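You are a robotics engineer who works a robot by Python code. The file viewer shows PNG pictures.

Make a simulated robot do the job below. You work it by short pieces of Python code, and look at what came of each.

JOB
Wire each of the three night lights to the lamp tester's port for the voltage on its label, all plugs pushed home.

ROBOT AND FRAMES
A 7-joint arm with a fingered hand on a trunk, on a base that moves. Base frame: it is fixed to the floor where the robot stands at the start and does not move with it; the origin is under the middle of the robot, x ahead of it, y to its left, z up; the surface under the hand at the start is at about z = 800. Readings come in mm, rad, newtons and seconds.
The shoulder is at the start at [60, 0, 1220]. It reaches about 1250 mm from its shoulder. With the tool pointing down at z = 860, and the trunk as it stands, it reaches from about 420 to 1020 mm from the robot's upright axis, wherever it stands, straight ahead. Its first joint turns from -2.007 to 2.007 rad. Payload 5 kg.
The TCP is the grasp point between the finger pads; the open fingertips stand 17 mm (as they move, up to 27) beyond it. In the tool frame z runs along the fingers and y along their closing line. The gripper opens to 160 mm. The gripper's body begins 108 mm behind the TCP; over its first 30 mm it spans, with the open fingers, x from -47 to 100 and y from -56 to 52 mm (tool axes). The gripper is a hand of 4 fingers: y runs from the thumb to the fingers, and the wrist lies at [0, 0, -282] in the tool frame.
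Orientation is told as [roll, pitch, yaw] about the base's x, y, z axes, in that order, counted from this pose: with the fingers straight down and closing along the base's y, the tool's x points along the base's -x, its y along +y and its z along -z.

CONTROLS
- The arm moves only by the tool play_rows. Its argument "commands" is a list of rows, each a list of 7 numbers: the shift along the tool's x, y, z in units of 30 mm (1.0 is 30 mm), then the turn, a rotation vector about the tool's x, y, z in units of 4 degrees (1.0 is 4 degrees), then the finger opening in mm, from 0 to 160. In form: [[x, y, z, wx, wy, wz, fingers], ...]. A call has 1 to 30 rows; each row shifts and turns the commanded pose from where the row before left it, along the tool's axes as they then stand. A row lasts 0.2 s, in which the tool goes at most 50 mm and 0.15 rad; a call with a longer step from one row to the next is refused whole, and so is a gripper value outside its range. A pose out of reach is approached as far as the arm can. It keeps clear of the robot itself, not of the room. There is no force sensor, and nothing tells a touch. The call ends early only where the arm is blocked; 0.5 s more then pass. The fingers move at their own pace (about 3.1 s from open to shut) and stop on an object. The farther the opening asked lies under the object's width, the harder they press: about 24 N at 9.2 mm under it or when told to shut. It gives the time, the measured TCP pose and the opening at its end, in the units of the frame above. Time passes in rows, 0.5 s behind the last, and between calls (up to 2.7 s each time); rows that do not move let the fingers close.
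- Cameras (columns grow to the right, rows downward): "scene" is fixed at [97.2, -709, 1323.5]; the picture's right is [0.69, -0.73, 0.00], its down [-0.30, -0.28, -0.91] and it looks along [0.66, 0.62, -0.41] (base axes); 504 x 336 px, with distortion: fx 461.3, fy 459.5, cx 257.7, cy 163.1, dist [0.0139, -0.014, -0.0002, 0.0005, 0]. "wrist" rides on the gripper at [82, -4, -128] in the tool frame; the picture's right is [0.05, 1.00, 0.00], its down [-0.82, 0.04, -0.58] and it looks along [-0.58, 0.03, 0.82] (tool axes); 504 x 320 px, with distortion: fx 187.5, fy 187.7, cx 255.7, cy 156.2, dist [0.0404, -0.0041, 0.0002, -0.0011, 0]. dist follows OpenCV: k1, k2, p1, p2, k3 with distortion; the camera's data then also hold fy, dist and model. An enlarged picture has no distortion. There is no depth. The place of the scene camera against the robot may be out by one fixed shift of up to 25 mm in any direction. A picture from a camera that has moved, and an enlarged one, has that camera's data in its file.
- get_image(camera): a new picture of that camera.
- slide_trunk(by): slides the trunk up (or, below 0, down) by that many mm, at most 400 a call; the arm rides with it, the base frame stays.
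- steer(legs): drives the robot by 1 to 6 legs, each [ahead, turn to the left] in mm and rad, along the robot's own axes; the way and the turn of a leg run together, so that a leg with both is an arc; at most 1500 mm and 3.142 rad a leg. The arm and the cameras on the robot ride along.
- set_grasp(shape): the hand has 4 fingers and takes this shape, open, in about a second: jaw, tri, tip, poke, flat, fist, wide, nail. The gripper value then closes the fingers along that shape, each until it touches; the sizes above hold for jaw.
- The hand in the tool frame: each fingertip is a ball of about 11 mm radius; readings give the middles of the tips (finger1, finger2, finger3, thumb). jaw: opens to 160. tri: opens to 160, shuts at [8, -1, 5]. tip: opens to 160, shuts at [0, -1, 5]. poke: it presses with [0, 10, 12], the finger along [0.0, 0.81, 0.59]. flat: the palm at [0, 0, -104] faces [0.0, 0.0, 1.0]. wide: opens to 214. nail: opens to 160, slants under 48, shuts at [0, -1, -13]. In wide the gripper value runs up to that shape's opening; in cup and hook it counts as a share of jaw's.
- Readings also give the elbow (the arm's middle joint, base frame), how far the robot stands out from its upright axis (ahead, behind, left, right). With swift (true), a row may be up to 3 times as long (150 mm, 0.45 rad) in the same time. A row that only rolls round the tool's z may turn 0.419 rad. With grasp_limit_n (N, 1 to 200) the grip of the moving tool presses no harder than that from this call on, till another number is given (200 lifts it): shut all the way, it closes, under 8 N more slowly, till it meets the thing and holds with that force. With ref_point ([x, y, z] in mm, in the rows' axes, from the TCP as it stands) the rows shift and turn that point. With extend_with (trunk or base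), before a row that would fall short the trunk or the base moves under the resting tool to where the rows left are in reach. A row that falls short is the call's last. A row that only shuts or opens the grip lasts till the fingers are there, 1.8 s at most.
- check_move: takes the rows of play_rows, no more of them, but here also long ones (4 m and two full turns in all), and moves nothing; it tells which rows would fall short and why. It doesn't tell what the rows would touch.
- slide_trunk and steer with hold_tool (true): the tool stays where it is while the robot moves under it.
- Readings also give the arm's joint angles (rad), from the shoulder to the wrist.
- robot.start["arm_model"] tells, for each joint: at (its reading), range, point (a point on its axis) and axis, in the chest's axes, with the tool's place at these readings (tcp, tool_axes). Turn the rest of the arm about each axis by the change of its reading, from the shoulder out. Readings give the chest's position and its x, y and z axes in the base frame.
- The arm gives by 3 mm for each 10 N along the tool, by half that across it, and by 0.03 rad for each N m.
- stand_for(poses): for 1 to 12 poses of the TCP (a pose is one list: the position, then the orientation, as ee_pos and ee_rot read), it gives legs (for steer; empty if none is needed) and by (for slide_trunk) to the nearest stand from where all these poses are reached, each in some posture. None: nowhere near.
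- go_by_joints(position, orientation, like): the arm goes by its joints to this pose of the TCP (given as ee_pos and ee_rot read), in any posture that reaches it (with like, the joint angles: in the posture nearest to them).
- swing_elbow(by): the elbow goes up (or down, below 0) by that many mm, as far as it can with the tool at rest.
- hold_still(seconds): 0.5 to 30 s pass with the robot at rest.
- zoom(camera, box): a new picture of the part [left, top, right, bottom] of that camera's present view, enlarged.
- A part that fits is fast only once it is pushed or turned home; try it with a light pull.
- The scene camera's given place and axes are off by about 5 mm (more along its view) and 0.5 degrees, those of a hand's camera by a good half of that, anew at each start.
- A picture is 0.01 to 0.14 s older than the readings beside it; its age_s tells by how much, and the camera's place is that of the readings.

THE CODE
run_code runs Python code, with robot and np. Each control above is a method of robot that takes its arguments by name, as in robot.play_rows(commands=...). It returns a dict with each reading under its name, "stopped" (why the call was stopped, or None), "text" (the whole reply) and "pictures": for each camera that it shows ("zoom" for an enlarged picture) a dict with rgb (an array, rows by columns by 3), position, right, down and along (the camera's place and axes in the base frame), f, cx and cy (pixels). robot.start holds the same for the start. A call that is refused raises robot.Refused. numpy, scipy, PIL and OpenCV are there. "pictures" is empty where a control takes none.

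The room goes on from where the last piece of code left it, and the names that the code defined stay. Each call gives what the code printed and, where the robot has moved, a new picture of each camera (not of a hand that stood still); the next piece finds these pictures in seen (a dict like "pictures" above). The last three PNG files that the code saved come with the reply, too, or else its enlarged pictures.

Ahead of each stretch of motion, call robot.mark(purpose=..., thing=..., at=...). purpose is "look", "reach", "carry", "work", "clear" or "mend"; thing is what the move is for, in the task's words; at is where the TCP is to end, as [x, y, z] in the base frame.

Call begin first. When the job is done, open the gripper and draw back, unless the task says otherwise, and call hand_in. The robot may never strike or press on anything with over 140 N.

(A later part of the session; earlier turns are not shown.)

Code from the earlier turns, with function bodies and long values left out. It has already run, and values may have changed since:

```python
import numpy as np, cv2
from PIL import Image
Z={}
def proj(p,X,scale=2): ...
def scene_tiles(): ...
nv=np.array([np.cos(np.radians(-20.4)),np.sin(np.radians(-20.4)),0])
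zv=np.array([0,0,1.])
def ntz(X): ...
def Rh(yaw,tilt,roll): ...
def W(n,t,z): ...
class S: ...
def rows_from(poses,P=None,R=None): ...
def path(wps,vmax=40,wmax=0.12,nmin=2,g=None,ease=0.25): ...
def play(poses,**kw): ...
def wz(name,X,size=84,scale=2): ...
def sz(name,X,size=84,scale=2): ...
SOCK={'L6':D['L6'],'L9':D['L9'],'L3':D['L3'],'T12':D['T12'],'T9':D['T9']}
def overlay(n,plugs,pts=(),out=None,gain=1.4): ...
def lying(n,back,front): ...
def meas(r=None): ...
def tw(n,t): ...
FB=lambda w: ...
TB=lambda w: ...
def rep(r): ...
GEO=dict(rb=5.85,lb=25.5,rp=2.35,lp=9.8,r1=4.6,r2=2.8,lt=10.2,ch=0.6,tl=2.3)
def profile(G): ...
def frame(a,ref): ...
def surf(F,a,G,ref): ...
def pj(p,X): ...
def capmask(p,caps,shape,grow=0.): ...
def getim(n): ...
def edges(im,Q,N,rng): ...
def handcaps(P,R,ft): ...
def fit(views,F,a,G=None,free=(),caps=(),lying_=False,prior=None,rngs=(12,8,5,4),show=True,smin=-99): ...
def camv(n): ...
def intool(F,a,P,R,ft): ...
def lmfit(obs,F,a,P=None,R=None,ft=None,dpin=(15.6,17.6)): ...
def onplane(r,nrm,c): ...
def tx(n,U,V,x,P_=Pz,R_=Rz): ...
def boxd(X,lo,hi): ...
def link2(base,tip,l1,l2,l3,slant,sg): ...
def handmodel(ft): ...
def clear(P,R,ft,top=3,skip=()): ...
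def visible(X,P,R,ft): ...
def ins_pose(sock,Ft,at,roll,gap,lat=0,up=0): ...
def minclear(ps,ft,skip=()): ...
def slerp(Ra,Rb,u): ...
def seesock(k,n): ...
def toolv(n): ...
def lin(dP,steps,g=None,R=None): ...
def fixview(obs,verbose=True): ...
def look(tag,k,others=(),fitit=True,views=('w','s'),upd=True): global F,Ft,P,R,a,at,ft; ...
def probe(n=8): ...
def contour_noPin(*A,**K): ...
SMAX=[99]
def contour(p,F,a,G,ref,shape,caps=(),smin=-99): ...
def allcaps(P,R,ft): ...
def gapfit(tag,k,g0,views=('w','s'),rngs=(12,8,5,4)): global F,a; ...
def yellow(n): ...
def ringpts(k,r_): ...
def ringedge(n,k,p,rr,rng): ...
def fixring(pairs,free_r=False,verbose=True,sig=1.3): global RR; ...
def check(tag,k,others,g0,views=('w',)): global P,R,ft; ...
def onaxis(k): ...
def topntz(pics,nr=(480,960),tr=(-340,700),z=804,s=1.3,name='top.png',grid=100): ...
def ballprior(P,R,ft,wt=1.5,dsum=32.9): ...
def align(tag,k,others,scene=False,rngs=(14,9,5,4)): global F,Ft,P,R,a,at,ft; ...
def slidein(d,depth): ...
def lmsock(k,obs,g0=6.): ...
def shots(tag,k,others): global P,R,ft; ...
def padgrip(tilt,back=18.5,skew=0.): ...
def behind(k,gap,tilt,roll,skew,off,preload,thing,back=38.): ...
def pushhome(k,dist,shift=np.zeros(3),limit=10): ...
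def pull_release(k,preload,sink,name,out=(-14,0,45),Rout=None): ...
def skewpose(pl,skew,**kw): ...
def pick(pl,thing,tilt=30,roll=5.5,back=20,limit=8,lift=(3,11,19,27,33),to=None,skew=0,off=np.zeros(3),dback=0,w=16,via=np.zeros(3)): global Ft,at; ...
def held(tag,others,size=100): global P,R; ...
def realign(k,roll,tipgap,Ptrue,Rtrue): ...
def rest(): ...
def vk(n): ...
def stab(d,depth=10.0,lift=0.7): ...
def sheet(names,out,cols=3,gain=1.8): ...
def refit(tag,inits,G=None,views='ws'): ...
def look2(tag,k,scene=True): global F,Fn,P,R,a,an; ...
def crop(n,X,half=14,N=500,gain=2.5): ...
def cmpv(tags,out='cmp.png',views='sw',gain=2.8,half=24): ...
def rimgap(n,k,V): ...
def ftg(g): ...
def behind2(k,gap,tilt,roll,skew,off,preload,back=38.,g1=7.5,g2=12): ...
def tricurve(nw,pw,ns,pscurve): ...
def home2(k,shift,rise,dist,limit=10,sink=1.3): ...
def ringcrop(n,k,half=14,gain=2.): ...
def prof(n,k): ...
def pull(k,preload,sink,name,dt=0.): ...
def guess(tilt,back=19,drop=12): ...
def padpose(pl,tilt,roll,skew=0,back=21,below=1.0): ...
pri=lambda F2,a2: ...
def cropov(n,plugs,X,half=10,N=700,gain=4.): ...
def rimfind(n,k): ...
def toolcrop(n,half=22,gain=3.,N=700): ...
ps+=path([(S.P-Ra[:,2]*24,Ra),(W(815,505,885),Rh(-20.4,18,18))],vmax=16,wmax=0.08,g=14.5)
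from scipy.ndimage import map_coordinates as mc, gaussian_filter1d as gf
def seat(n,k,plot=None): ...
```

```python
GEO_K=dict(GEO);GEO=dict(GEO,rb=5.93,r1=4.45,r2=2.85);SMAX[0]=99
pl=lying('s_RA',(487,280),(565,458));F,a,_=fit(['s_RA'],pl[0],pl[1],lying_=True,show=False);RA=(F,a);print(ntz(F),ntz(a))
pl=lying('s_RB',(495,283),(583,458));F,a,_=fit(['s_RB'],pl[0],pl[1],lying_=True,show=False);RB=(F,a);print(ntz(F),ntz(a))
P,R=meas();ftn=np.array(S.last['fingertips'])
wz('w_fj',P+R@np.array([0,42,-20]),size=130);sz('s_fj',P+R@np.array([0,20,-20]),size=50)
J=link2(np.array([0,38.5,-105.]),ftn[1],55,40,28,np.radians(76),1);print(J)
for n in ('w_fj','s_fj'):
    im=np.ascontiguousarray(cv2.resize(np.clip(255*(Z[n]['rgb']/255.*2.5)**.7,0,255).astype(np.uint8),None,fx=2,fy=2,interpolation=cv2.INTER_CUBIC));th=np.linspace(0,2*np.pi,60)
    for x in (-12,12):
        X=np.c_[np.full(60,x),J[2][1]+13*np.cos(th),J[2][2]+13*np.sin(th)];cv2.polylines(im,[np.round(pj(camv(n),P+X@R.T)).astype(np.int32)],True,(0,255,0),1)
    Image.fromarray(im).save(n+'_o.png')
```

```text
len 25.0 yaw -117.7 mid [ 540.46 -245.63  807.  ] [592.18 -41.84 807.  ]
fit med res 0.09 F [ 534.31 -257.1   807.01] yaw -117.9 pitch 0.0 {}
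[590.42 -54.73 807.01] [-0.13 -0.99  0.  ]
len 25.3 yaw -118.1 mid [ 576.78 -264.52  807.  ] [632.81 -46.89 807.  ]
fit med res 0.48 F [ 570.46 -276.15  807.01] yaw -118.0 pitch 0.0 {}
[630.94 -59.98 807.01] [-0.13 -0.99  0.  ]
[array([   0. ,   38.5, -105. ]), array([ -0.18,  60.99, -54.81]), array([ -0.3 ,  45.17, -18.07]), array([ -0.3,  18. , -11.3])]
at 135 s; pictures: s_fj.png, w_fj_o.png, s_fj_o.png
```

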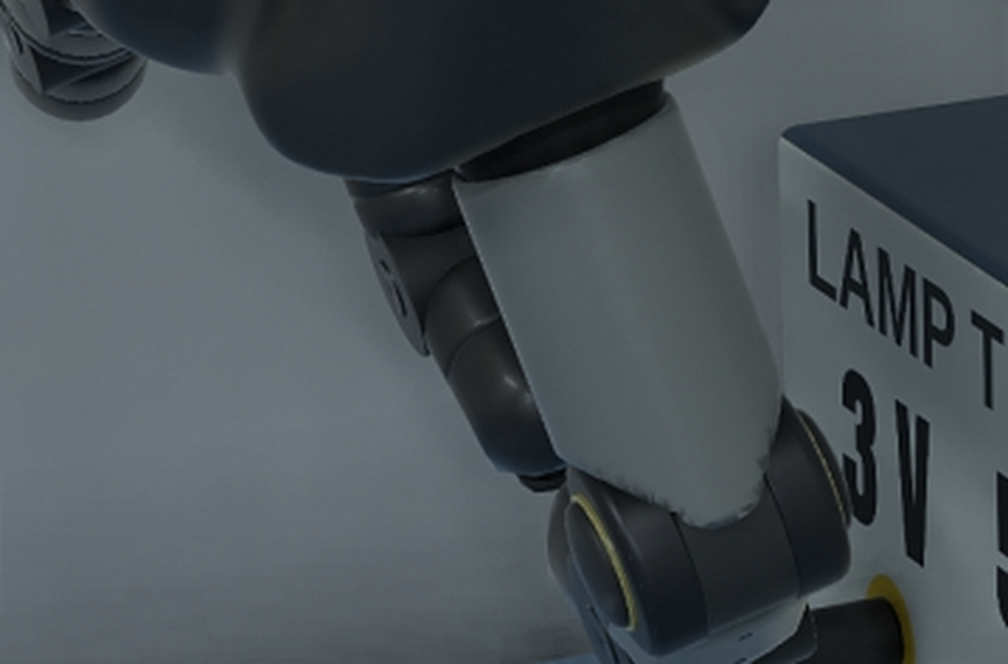

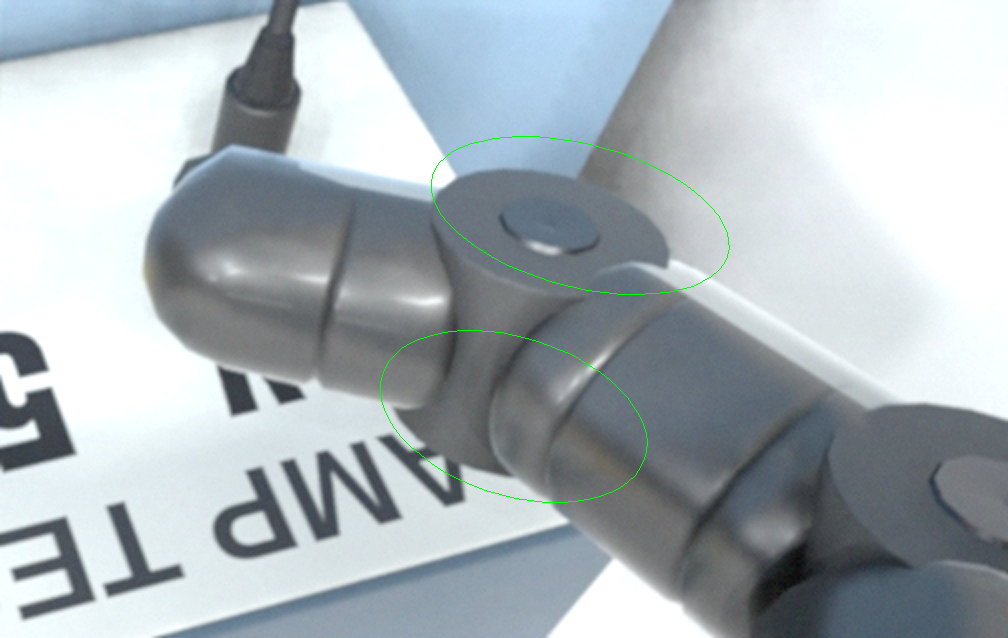

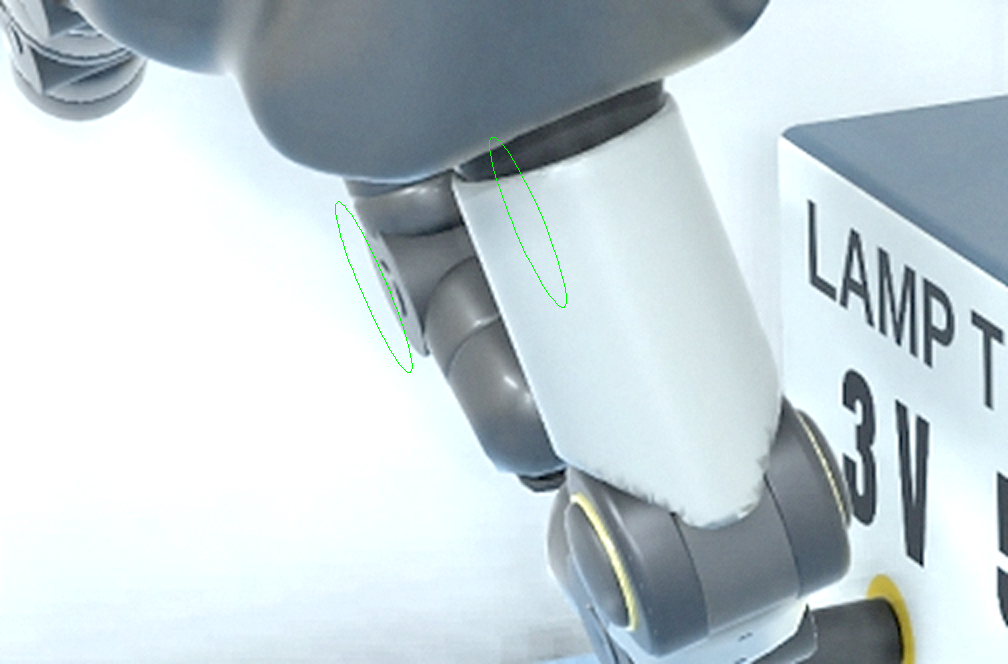

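```python
def plugdist(X,pl):
    F_,a_=pl;s=(X-F_)@a_;r=np.linalg.norm(X-F_-s[:,None]*a_,axis=1)
    prof_=np.array([(s_,r_) for s_ in np.arange(-36,9.5,.5) for r_ in [2.65 if s_>0 else 6 if s_>=-26 else 4.45+(s_+26)*.16]])
    return np.min(np.hypot(np.maximum(r[:,None]-prof_[:,1],0),s[:,None]-prof_[:,0])-np.where((np.abs(s[:,None]-prof_[:,0])<.3)&(r[:,None]<prof_[:,1]),prof_[:,1]-r[:,None],0),axis=1)
def jointpts(w):
    b=FB(w);J=b+26*np.array([0,np.sin(np.radians(76)),-np.cos(np.radians(76))]);th=np.linspace(0,2*np.pi,40)
    return np.vstack([np.c_[np.full(40,x),J[1]+10.5*np.cos(th),J[2]+10.5*np.sin(th)] for x in np.linspace(-10.3,10.3,9)]),np.linspace(b,J,10)
for tilt in (20,25,30):
  for roll in (5,7):
    for skew in (0,5):
        Pd,Rd=skewpose(RA,skew,tilt=tilt,roll=roll,back=20,press=1.5);out=[]
        for w in (16,5):
            c,l=jointpts(w);out+=[plugdist(Pd+c@Rd.T,RB).min().round(1),(plugdist(Pd+l@Rd.T,RB).min()-10).round(1)]
        print(tilt,roll,skew,'joint, link (open; shut)',out,'balls z',(Pd+Rd@FB(5))[2].round(1),(Pd+Rd@TB(5))[2].round(1))
```

```text
20 5 0 joint, link (open; shut) [np.float64(-2.0), np.float64(-1.6), np.float64(-2.3), np.float64(-0.4)] balls z 813.9 813.5
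20 5 5 joint, link (open; shut) [np.float64(-1.1), np.float64(-1.5), np.float64(-0.9), np.float64(-0.3)] balls z 813.9 813.5
20 7 0 joint, link (open; shut) [np.float64(-0.2), np.float64(0.1), np.float64(-0.7), np.float64(1.4)] balls z 814.7 813.4
20 7 5 joint, link (open; shut) [np.float64(0.7), np.float64(0.2), np.float64(0.8), np.float64(1.5)] balls z 814.7 813.4
25 5 0 joint, link (open; shut) [np.float64(-3.1), np.float64(-1.7), np.float64(-3.0), np.float64(-0.5)] balls z 814.0 813.5
25 5 5 joint, link (open; shut) [np.float64(-1.8), np.float64(-1.6), np.float64(-1.4), np.float64(-0.4)] balls z 814.0 813.5
25 7 0 joint, link (open; shut) [np.float64(-1.3), np.float64(0.0), np.float64(-1.3), np.float64(1.3)] balls z 814.8 813.4
25 7 5 joint, link (open; shut) [np.float64(0.0), np.float64(0.1), np.float64(0.2), np.float64(1.4)] balls z 814.8 813.4
30 5 0 joint, link (open; shut) [np.float64(-3.8), np.float64(-1.9), np.float64(-3.6), np.float64(-0.8)] balls z 814.0 813.4
30 5 5 joint, link (open; shut) [np.float64(-2.4), np.float64(-1.8), np.float64(-2.0), np.float64(-0.6)] balls z 814.0 813.4
30 7 0 joint, link (open; shut) [np.float64(-1.9), np.float64(-0.1), np.float64(-1.7), np.float64(1.1)] balls z 814.9 813.4
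30 7 5 joint, link (open; shut) [np.float64(-0.5), np.float64(0.0), np.float64(-0.4), np.float64(1.2)] balls z 814.9 813.4
at 135 s; pictures: none, as the robot has not moved
```

```python
Pd,Rd=skewpose(RA,1.5,tilt=28,roll=7.5,back=20.5,press=2.5)
off=W(1.2,1.3,0.2)
go=path([(W(770,380,905),Rh(-40,20,14)),(W(640,80,895),Rh(-98,26,9)),(Pd-off+W(2,12,48),Rd),(Pd-off+zv*24,Rd)],vmax=44,wmax=0.13,g=16,ease=0.2)
print(min(clear(p+off,R_,ftg(g),1)[0] for p,R_,g in go),len(go))
c=robot.check_move(commands=rows_from(go));print(c['text'][:300])
robot.mark(purpose='reach',thing='nearer red plug',at=[float(v) for v in Pd])
r=play(go);rest()
wz('w_R1',RA[0]-RA[1]*14,size=84);wz('w_R1b',RB[0]-RB[1]*14,size=84);sz('s_R1',RA[0]-RA[1]*14+zv*10,size=70)
overlay('w_R1',[RA],gain=1.6)
```

```text
(21.5, 'thumb', 'table') 19
every row is in reach
fingertips at the last pose, as now bent (base frame): [[667.0, -267.0, 841.0], [559.0, -248.0, 838.0], [642.0, -314.0, 868.0], [525.0, -230.0, 835.0]]
t 139.5 pos [ 542.29 -245.24  825.92] err [ 1.94  0.17 -0.14] (tool [ 1.03  1.66 -0.15] ) roterr [0.3  0.25 0.29] w 14.2
 tips tool [ -0.3  18.  -11.3] [ -0.1 -20.9 -14. ] world [ 559.46 -247.69  838.21] [ 524.8  -230.01  835.65] spare [ 30.1 124.2 -15.4] [-30.1 124.  -14.2] z 840.9 867.7
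 q [-0.391, 1.031, -0.712, 2.131, 0.482, 0.216, -0.063] elbow [481.5, 144.2, 1445.9]
at 140 s; pictures: scene, wrist, w_R1b.png, s_R1.png, w_R1_o.png
```

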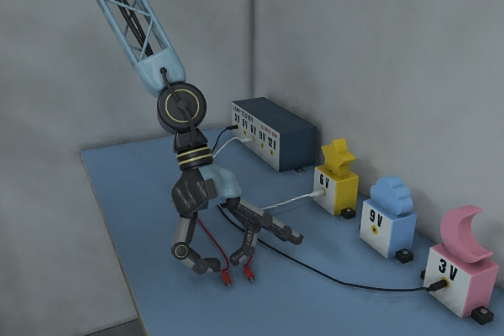

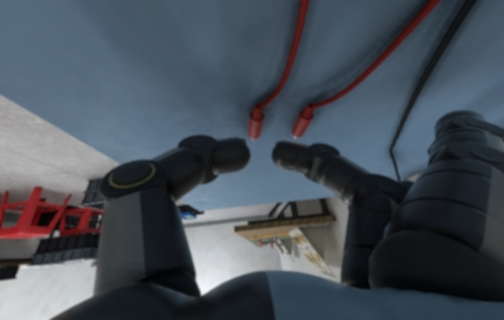

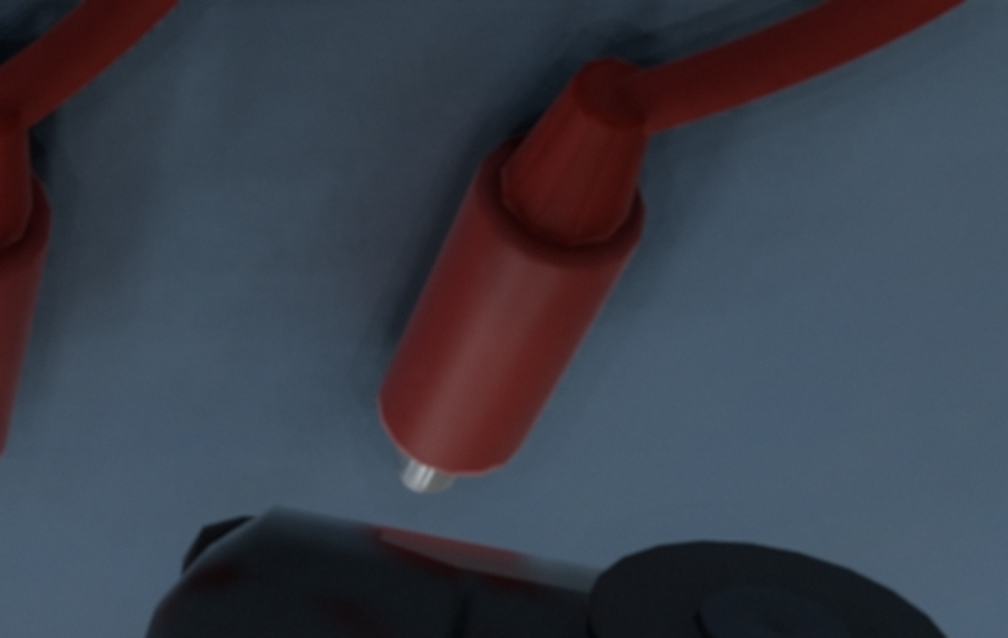

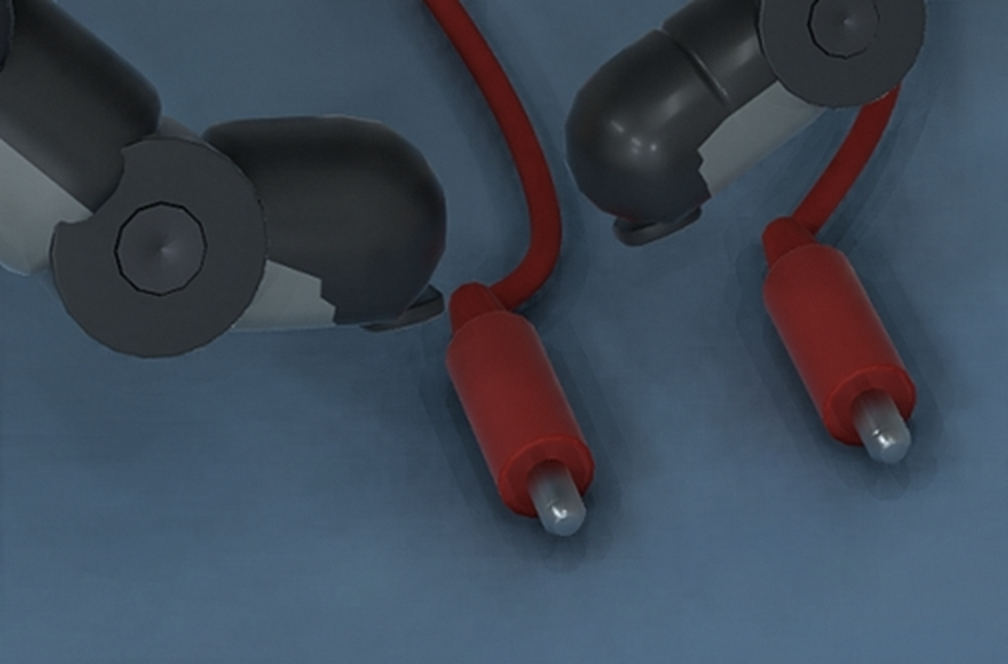

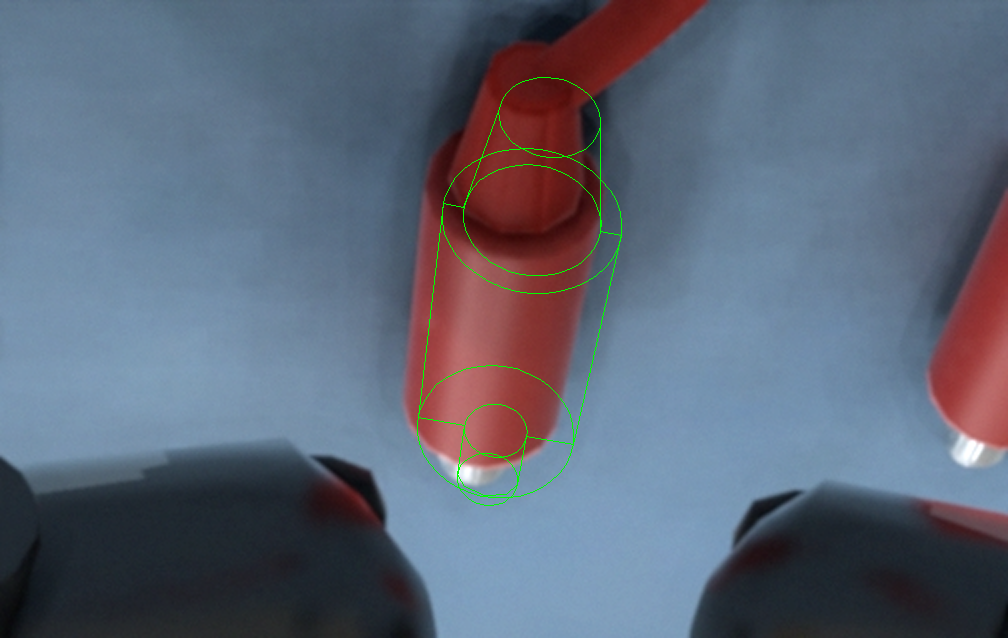

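```python
ftn=np.array(S.last['fingertips']);P,R=toolv('w_R1')
FA,aA,_=fit(['w_R1'],RA[0]-RA[1]*3-R[:,1]*1.1,RA[1],lying_=True,caps=handcaps(P,R,ftn),show=False)
FB_,aB,_=fit(['w_R1b'],RB[0]-RB[1]*3-R[:,1]*1.1,RB[1],lying_=True,caps=handcaps(P,R,ftn),show=False)
print('seen-known A',ntz(FA-RA[0]),'B',ntz(FB_-RB[0]))
im=np.ascontiguousarray(cv2.resize(np.clip(255*(Z['s_R1']['rgb']/255.*2)**.7,0,255).astype(np.uint8),None,fx=2,fy=2,interpolation=cv2.INTER_CUBIC));p=camv('s_R1')
for b,rr in ((FB(16),10.),(TB(16),12.)):
    X=P+R@b;c=proj(p,X);s=2*p['f']/np.linalg.norm(X-p['position']);cv2.circle(im,(int(c[0]),int(c[1])),int(rr*s),(0,255,0),1);print(c,s)
Image.fromarray(im).save('z.png')
print('meas-cmd',ntz(P-S.P),'reading-cmd',ntz(np.array(S.last['ee_pos'])-S.P))
```

```text
fit med res 0.57 F [ 534.48 -253.77  806.47] yaw -117.9 pitch -0.4 {}
fit med res 0.71 F [ 570.45 -273.16  806.21] yaw -117.4 pitch -0.3 {}
seen-known A [-1.    3.18 -0.54] B [-1.05  2.8  -0.8 ]
[636.4  137.69] 8.033076847066656
[333.88 224.31] 8.096236450980484
meas-cmd [ 1.76  0.84 -0.14] reading-cmd [ 1.95 -1.07  0.54]
at 140 s; pictures: z.png
```

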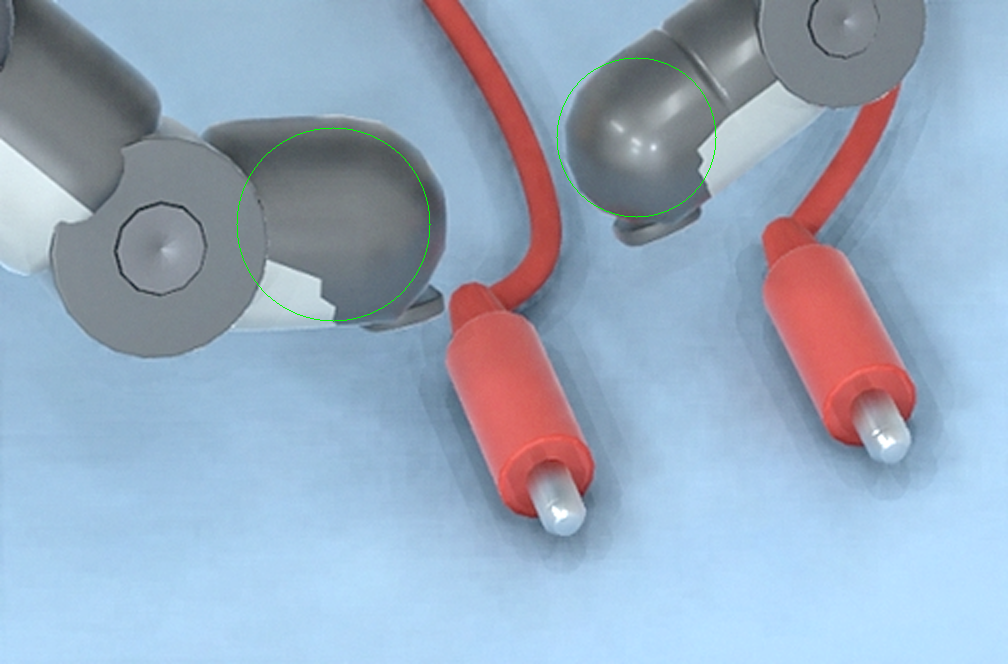

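```python
off=W(2.4,-1.0,0.8);Pc=Pd-off
r=play(path([(Pc+zv*13,Rd),(Pc,Rd)],vmax=10,wmax=0.07,g=16)+[(Pc,Rd,16),(Pc,Rd,0),(Pc,Rd,0)],grasp_limit_n=8)
robot.mark(purpose='carry',thing='red plug to the tester 9 V port',at=[float(v) for v in SOCK['T9']-nv*40])
r=play([(Pc+W(0,dt_,h),Rd,0) for h,dt_ in ((3,0),(10,0),(18,1),(26,3))],grasp_limit_n=12);rest()
Ft,at=guess(28,back=20.5,drop=10)
held('R2',[])
```

```text
t 142.1 pos [ 543.7  -241.48  802.2 ] err [3.68 1.36 0.74] (tool [ 2.3   2.84 -1.61] ) roterr [ 0.39 -0.32  0.36] w 5.8
 tips tool [  0.7  12.2 -11.9] [  0.  -17.3 -15.2] world [ 556.01 -240.45  813.96] [ 529.47 -227.15  813.26] spare [ 30.2 116.9  -9. ] [-30.1 107.5  -1.3] z 811.8 831.4
 q [-0.372, 1.066, -0.674, 2.119, 0.496, 0.178, -0.051] elbow [493.7, 137.8, 1433.4]
t 143.4 pos [ 544.07 -237.23  827.37] err [ 3.    2.8  -0.09] (tool [ 3.5   1.52 -1.52] ) roterr [0.38 0.16 0.41] w 3.1
 tips tool [ -0.2  11.1 -10.7] [  0.1 -16.9 -13.9] world [ 554.99 -236.99  838.25] [ 530.21 -223.6   837.42] spare [30.4 98.4  3.4] [-29.3  96.4   4.4] z 822.7 849.1
 q [-0.405, 1.028, -0.714, 2.135, 0.478, 0.222, -0.049] elbow [479.5, 148.3, 1451.9]
at 143 s; pictures: scene, wrist, s_R2.png, w_R2_o.png, s_R2_o.png
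```

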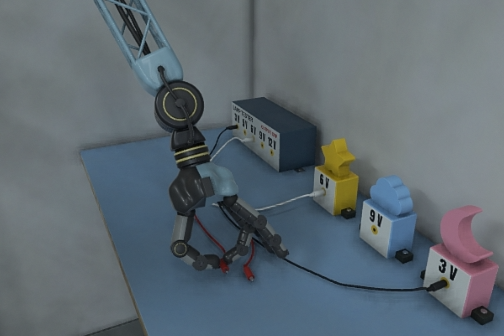

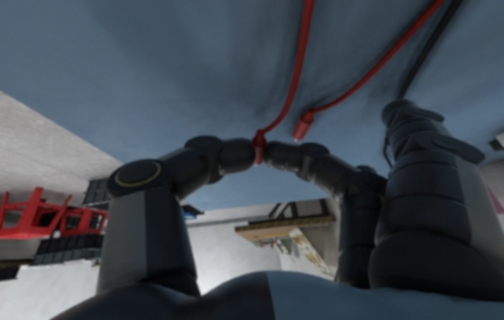

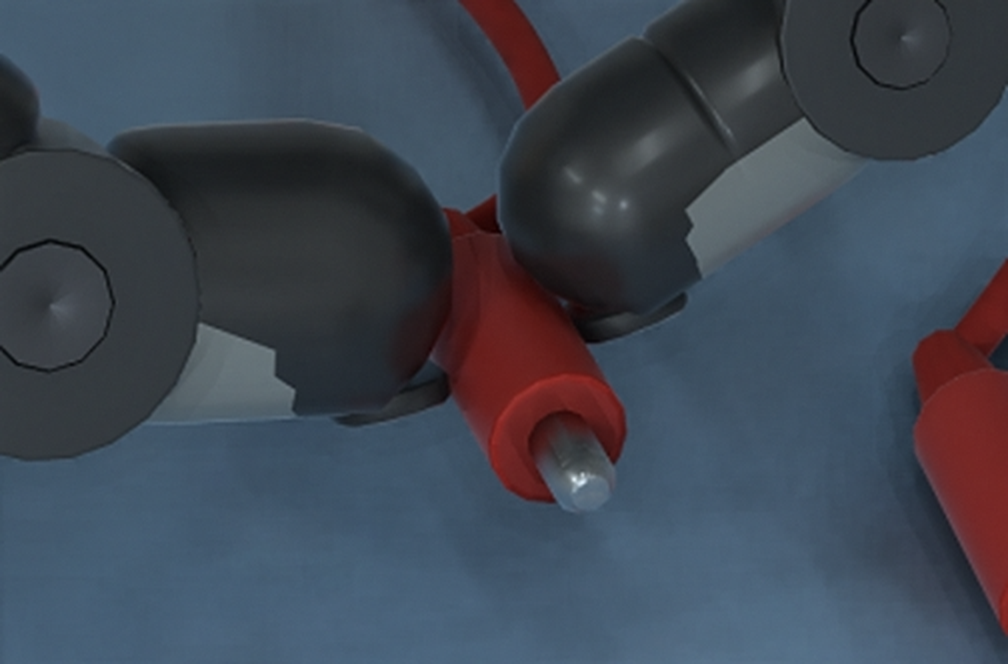

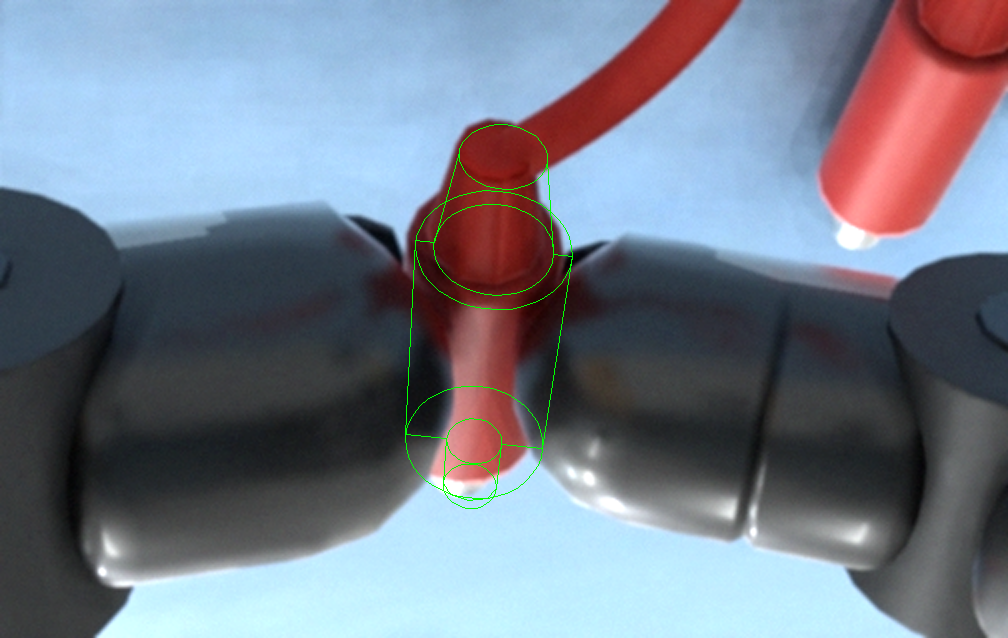

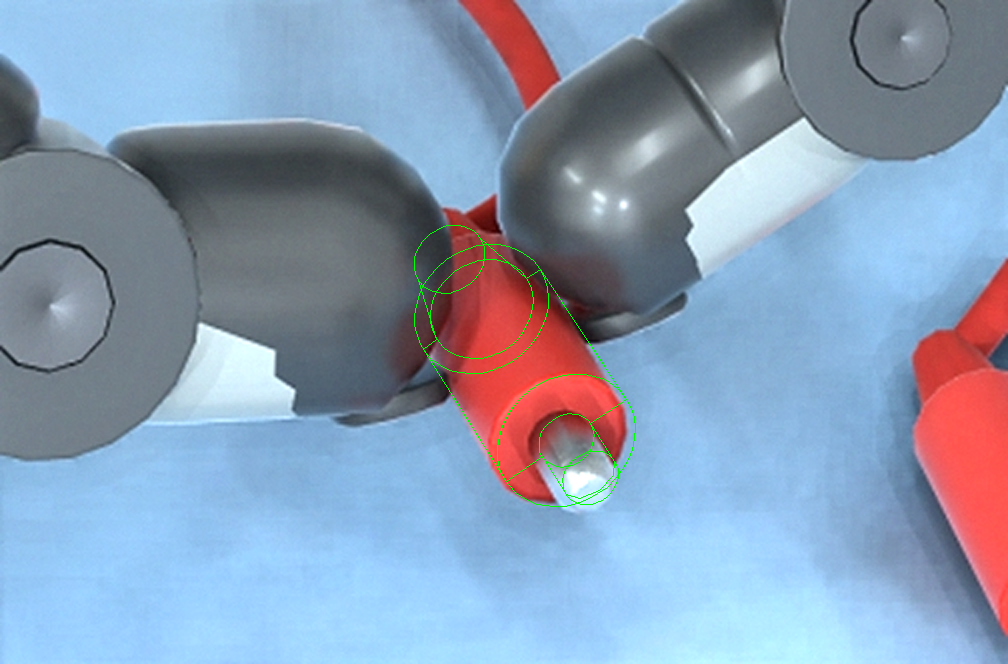

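```python
ftn=S.last['fingertips'];P,R=toolv('w_R2');SMAX[0]=99
F,a=lmfit([('w_R2','boot',497,152),('w_R2','back',487,240),('w_R2','tip',462,478),('s_R2','front',557,438),('s_R2','tip',582,478)],P+R@Ft,R@at)
F,a,_=fit(['w_R2','s_R2'],F,a,caps=allcaps(P,R,ftn),rngs=(9,6,4));Ft,at=intool(F,a,P,R,ftn)
Pq,Rq=ins_pose(SOCK['T9'],Ft,at,51,9.4+15);o2=W(0.5,1.3,0.3)
print(ntz(Pq),clear(Pq,Rq,ftg(-6),3),clear(Pq+nv*20,Rq,ftg(-8),3))
go=path([(W(612,-12,866),Rh(-104,24,8)),(W(690,55,888),Rh(-62,20,10)),(W(768,175,893),Rh(-27,18,18)),(W(795,310,880),slerp(Rh(-20,18,25),Rq,.6)),(Pq-o2+W(-14,-10,10),Rq),(Pq-o2,Rq)],vmax=27,wmax=0.11,g=0,ease=0.15)
anc=W(643,248,803)
for p,R_,g in go: print(ntz(p).round(0),clear(p+o2,R_,ftg(-6),1)[0],'cord',np.linalg.norm(p+R_@(Ft-at*36)-anc).round(0))
print(robot.check_move(commands=rows_from(go))['text'][:200])
```

```text
lm res [-0.  -1.1  0.1  1.7  0.5 -0.4  0.1  0.6 -0.5 -0.4]
fit med res 0.88 F [ 535.18 -251.37  830.79] yaw -115.1 pitch 6.7 {}
in tool: F [-16.37  -1.69   4.46] a [-0.93  0.01  0.36] tilt 21.0 pinch behind front 21.3 axis at pinch [ 3.47 -1.91 -3.15] d to balls [np.float64(15.5), np.float64(18.7)]
[837.71 391.87 843.29] [(5.6, 'thumb', 'table'), (7.3, 'front', 'tester'), (33.1, 'thumb', 'tester')] [(0.2, 'front', 'tester'), (5.6, 'thumb', 'table'), (13.1, 'thumb', 'tester')]
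[592. -35. 830.] (14.1, 'rear', 'table') cord 270.0
[595. -31. 838.] (22.0, 'rear', 'table') cord 266.0
[601. -24. 850.] (35.3, 'rear', 'table') cord 261.0
[609. -15. 864.] (50.3, 'rear', 'table') cord 254.0
[620.  -4. 870.] (57.4, 'rear', 'table') cord 245.0
[631.   5. 875.] (62.8, 'rear', 'table') cord 238.0
[642.  14. 879.] (67.3, 'rear', 'table') cord 231.0
[653.  22. 882.] (70.9, 'rear', 'table') cord 225.0
[664.  31. 884.] (74.0, 'rear', 'table') cord 219.0
[675.  41. 886.] (76.7, 'rear', 'table') cord 213.0
[687.  52. 888.] (79.3, 'rear', 'table') cord 206.0
[700.  65. 889.] (81.9, 'rear', 'table') cord 198.0
[711.  80. 890.] (84.5, 'rear', 'table') cord 190.0
[723.  96. 891.] (85.2, 'thumb', 'table') cord 182.0
[736. 114. 892.] (85.1, 'thumb', 'table') cord 175.0
[748. 135. 892.] (84.8, 'thumb', 'table') cord 168.0
[761. 159. 893.] (80.9, 'front', 'tester') cord 162.0
[771. 183. 893.] (64.9, 'front', 'tester') cord 157.0
[777. 208. 892.] (58.0, 'front', 'tester') cord 152.0
[782. 234. 890.] (58.0, 'front', 'tester') cord 149.0
[785. 260. 887.] (58.7, 'front', 'tester') cord 150.0
[789. 286. 884.] (58.4, 'front', 'tester') cord 155.0
[795. 311. 880.] (53.1, 'thumb', 'table') cord 165.0
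[802. 336. 874.] (44.0, 'thumb', 'table') cord 178.0
[810. 359. 865.] (30.6, 'thumb', 'table') cord 193.0
[819. 376. 856.] (19.1, 'thumb', 'table') cord 208.0
[829. 385. 849.] (11.7, 'thumb', 'table') cord 219.0
[835. 389. 845.] (7.1, 'thumb', 'table') cord 226.0
[837. 391. 843.] (5.6, 'thumb', 'table') cord 228.0
every row is in reach
fingertips at the last pose, as now bent (base frame): [[922.0, 152.0, 910.0], [918.0, 76.0, 857.0], [969.0, 116.0, 921.0], [910.0, 58.0, 837.0]]
at 143 s; pictures: scene, wrist, w_R2_f.png, s_R2_f.png
```

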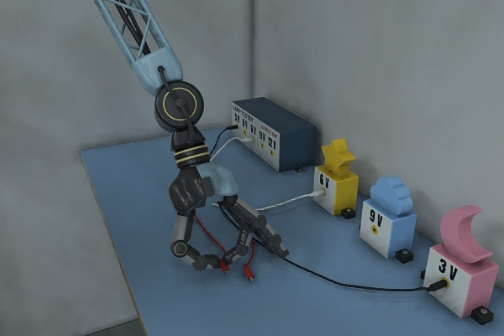

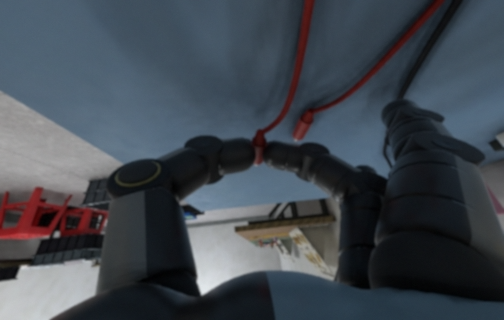

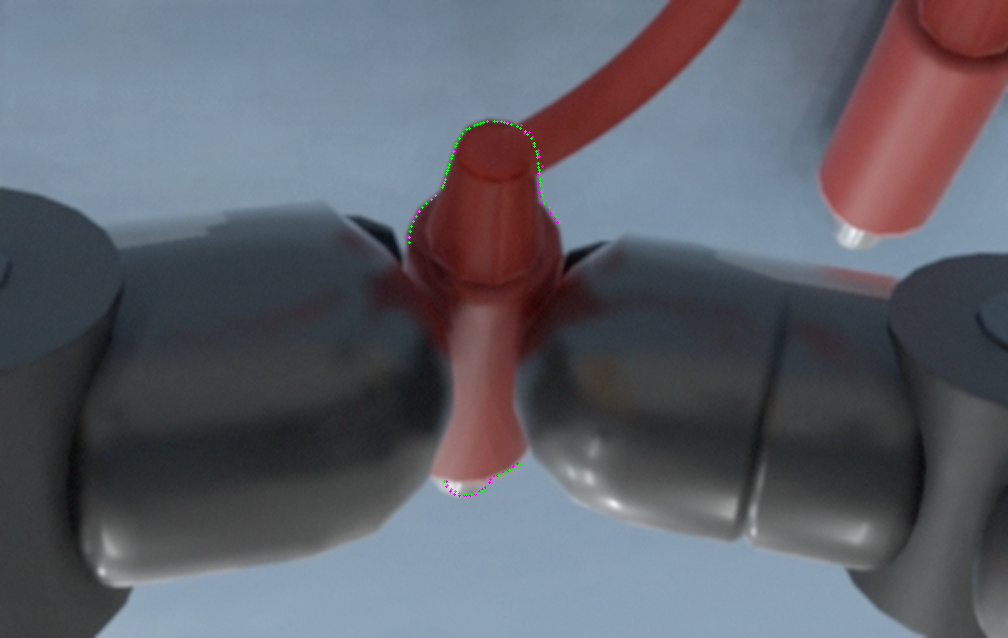

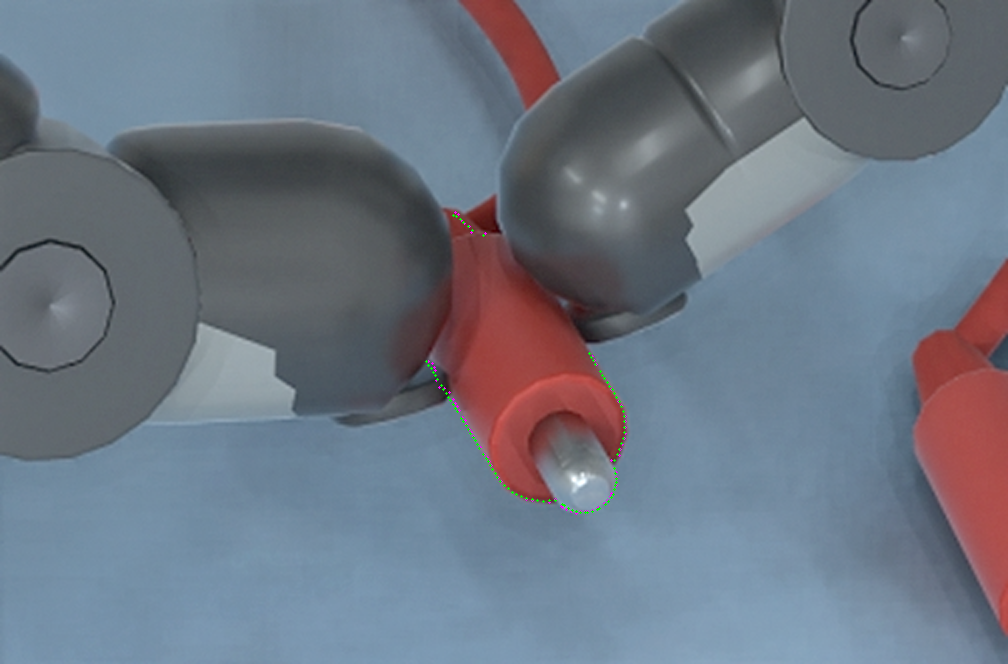

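```python
r=play(go,grasp_limit_n=16);rest()
held('R3',['T9','T12','T5'])
topntz(scene_tiles());Image.open('w_R3_o.png').save('z.png')
```

```text
t 149.5 pos [921.05  75.99 842.95] err [ 0.21  1.75 -0.05] (tool [0.88 1.04 1.12] ) roterr [-0.02 -0.04  0.21] w 1.7
 tips tool [ -0.2  11.1 -10.7] [  0.1 -16.3 -13. ] world [917.44  76.46 857.93] [909.66  59.26 837.93] spare [30.  94.5  4.9] [-30.1  94.4   4.8] z 906.9 920.1
 q [0.738, 1.415, 0.941, 1.597, -0.546, 0.005, -1.129] elbow [451.4, -308.6, 1273.5]
ring pts [('T9', 75), ('T12', 90), ('T5', 82)] r 8.93 shift [-0.03  0.51  0.53] true-cmd [0.22 1.68 0.22]
at 150 s; pictures: scene, wrist, s_R3_o.png, top.png, z.png
```

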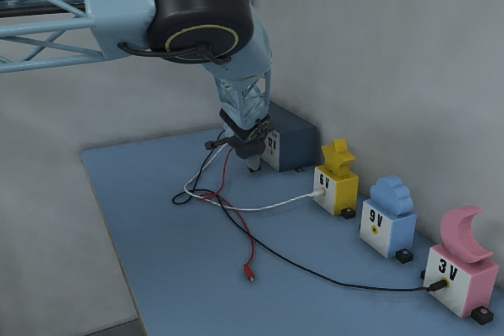

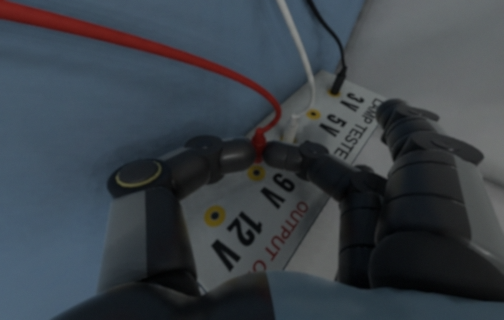

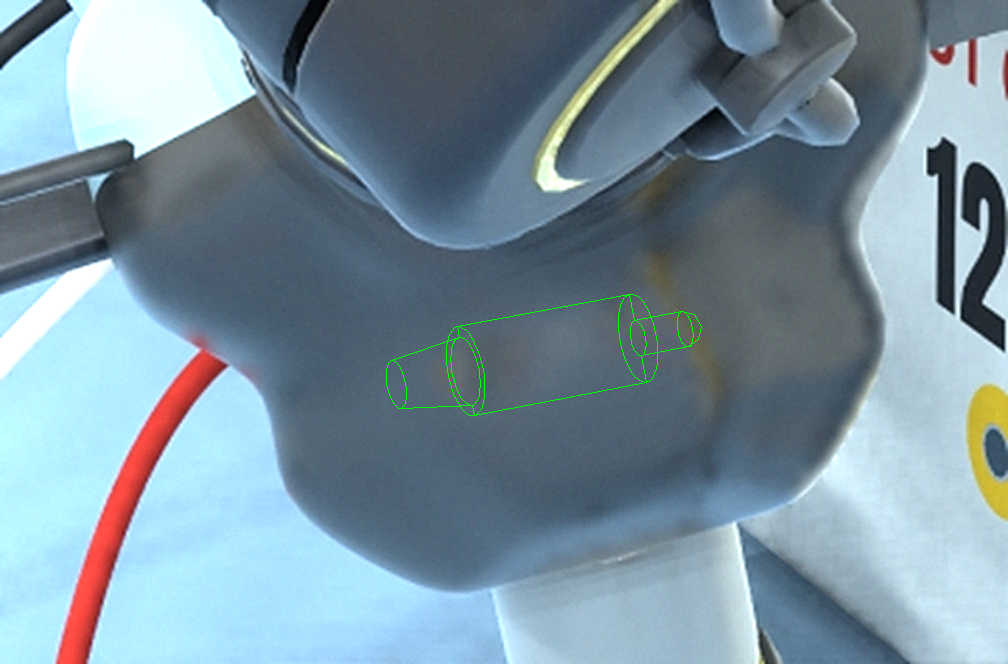

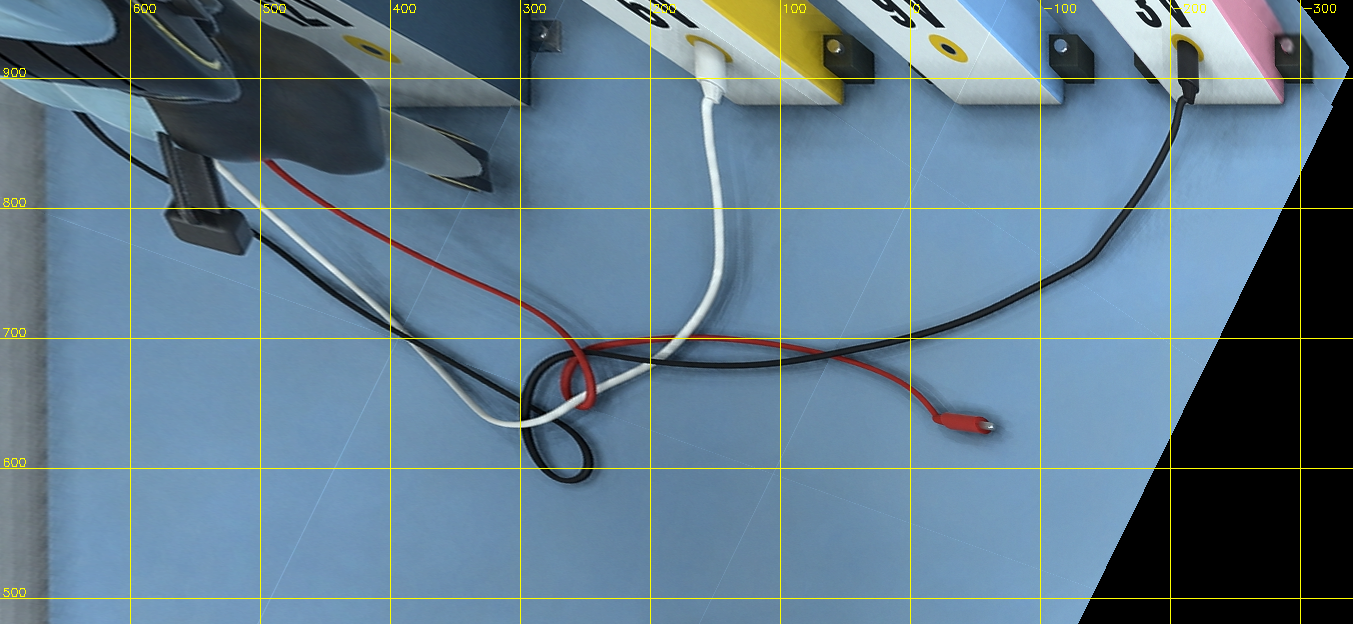

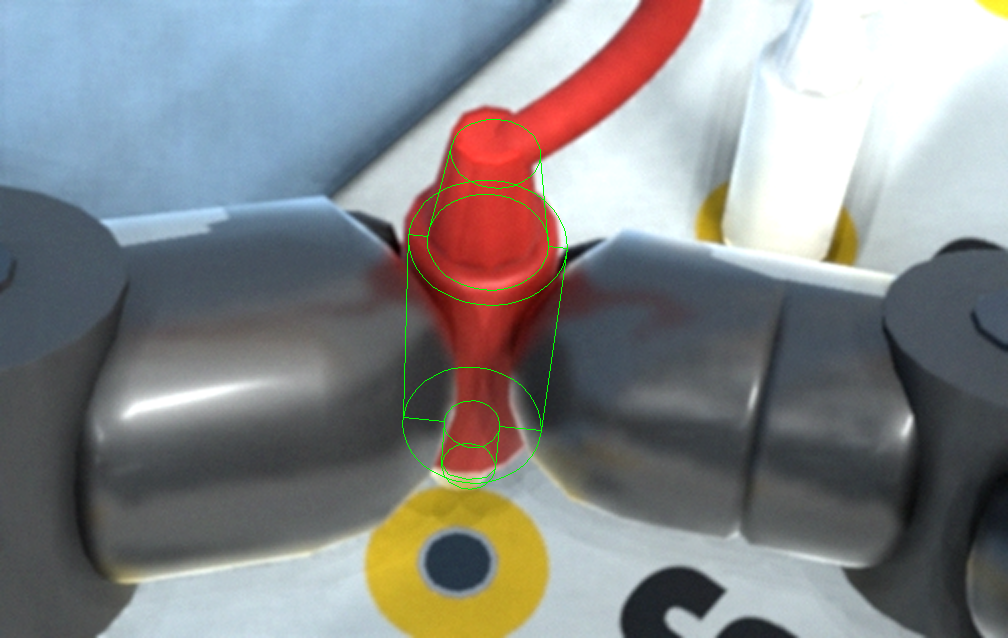

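```python
ftn=S.last['fingertips'];P,R=toolv('w_R3');Ft0,at0=Ft.copy(),at.copy()
def gripprior(P,R,Ft0,at0,s=15,w=2.5):
    X0=P+R@(Ft0-at0*s);d=X0-(P+R@np.array([82,-4,-128]));d/=np.linalg.norm(d)
    return lambda F2,a2: np.full(20,((F2-a2*s-X0)@d)*w)
F,a=lmfit([('w_R3','boot',490,137),('w_R3','back',484,231),('w_R3','tip',462,468)],P+R@Ft,R@at)
F,a,_=fit(['w_R3'],F,a,caps=handcaps(P,R,ftn),prior=gripprior(P,R,Ft0,at0),rngs=(9,6,4))
Fn,an=intool(F,a,P,R,ftn);print('tip',ntz(F+a*9.4-SOCK['T9']),ntz(a))
```

```text
lm res [ 0.4 -0.  -0.5  0.   0.1 -0. ]
fit med res 0.43 F [936.16  67.33 841.97] yaw -21.8 pitch 0.0 {}
in tool: F [-15.97  -2.61   4.59] a [-0.94 -0.01  0.34] tilt 19.8 pinch behind front 20.6 axis at pinch [ 3.36 -2.46 -2.37] d to balls [np.float64(16.3), np.float64(17.8)]
tip [-15.6   -0.17  -0.95] [ 1.   -0.02  0.  ]
at 150 s; pictures: w_R3_f.png
```

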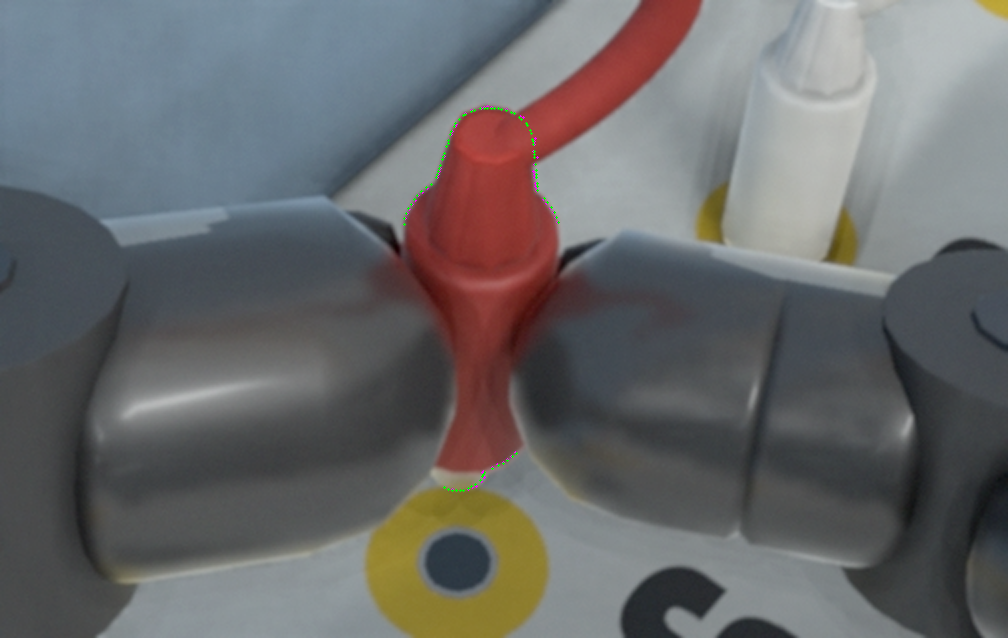

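```python
Ft,at=Fn,an
P_=S.P.copy();c=W(0,0.15,0.95);L=15.6
robot.mark(purpose='work',thing='red plug into the tester 9 V port',at=[float(v) for v in P_+c+nv*(L+7.4)])
ps=[(P_+nv*n_+c*u,S.R,0) for n_,u in ((2.5,.5),(7.5,1),(12,1),(L-.5,1),(L+1.5,1),(L+3.7,1),(L+5.8,1),(L+7.4,1),(L+7.4,1))]
r=play(ps,grasp_limit_n=24);rest()
shots('R4','T9',['T12']);seat('w_R4z','T9')
overlay('w_R4',[(P+R@Ft,R@at)],gain=1.8);Image.open('w_R4z.png').save('z.png')
```

```text
t 151.7 pos [940.77  68.48 842.28] err [-1.69  2.12 -1.66] (tool [ 2.92 -0.43  1.17] ) roterr [ 0.01 -0.09  0.28] w 1.7
 tips tool [ -0.2  11.1 -10.7] [  0.1 -16.3 -13. ] world [937.14  68.94 857.26] [929.41  51.74 837.25] spare [29.2 94.5  5.2] [-30.4  95.    5.1] z 906.3 919.8
 q [0.733, 1.445, 0.967, 1.534, -0.557, 0.056, -1.14] elbow [454.1, -305.0, 1257.3]
ring pts [('T9', 30), ('T12', 90)] r 8.93 shift [ 1.21 -0.21 -0.12] true-cmd [-2.6   2.3  -0.78]
w_R4z view 58.1 ring from 3.82 to 8.9 => rim stands out 3.39 mm
at 152 s; pictures: scene, wrist, w_R4z.png, w_R4_o.png, z.png
```

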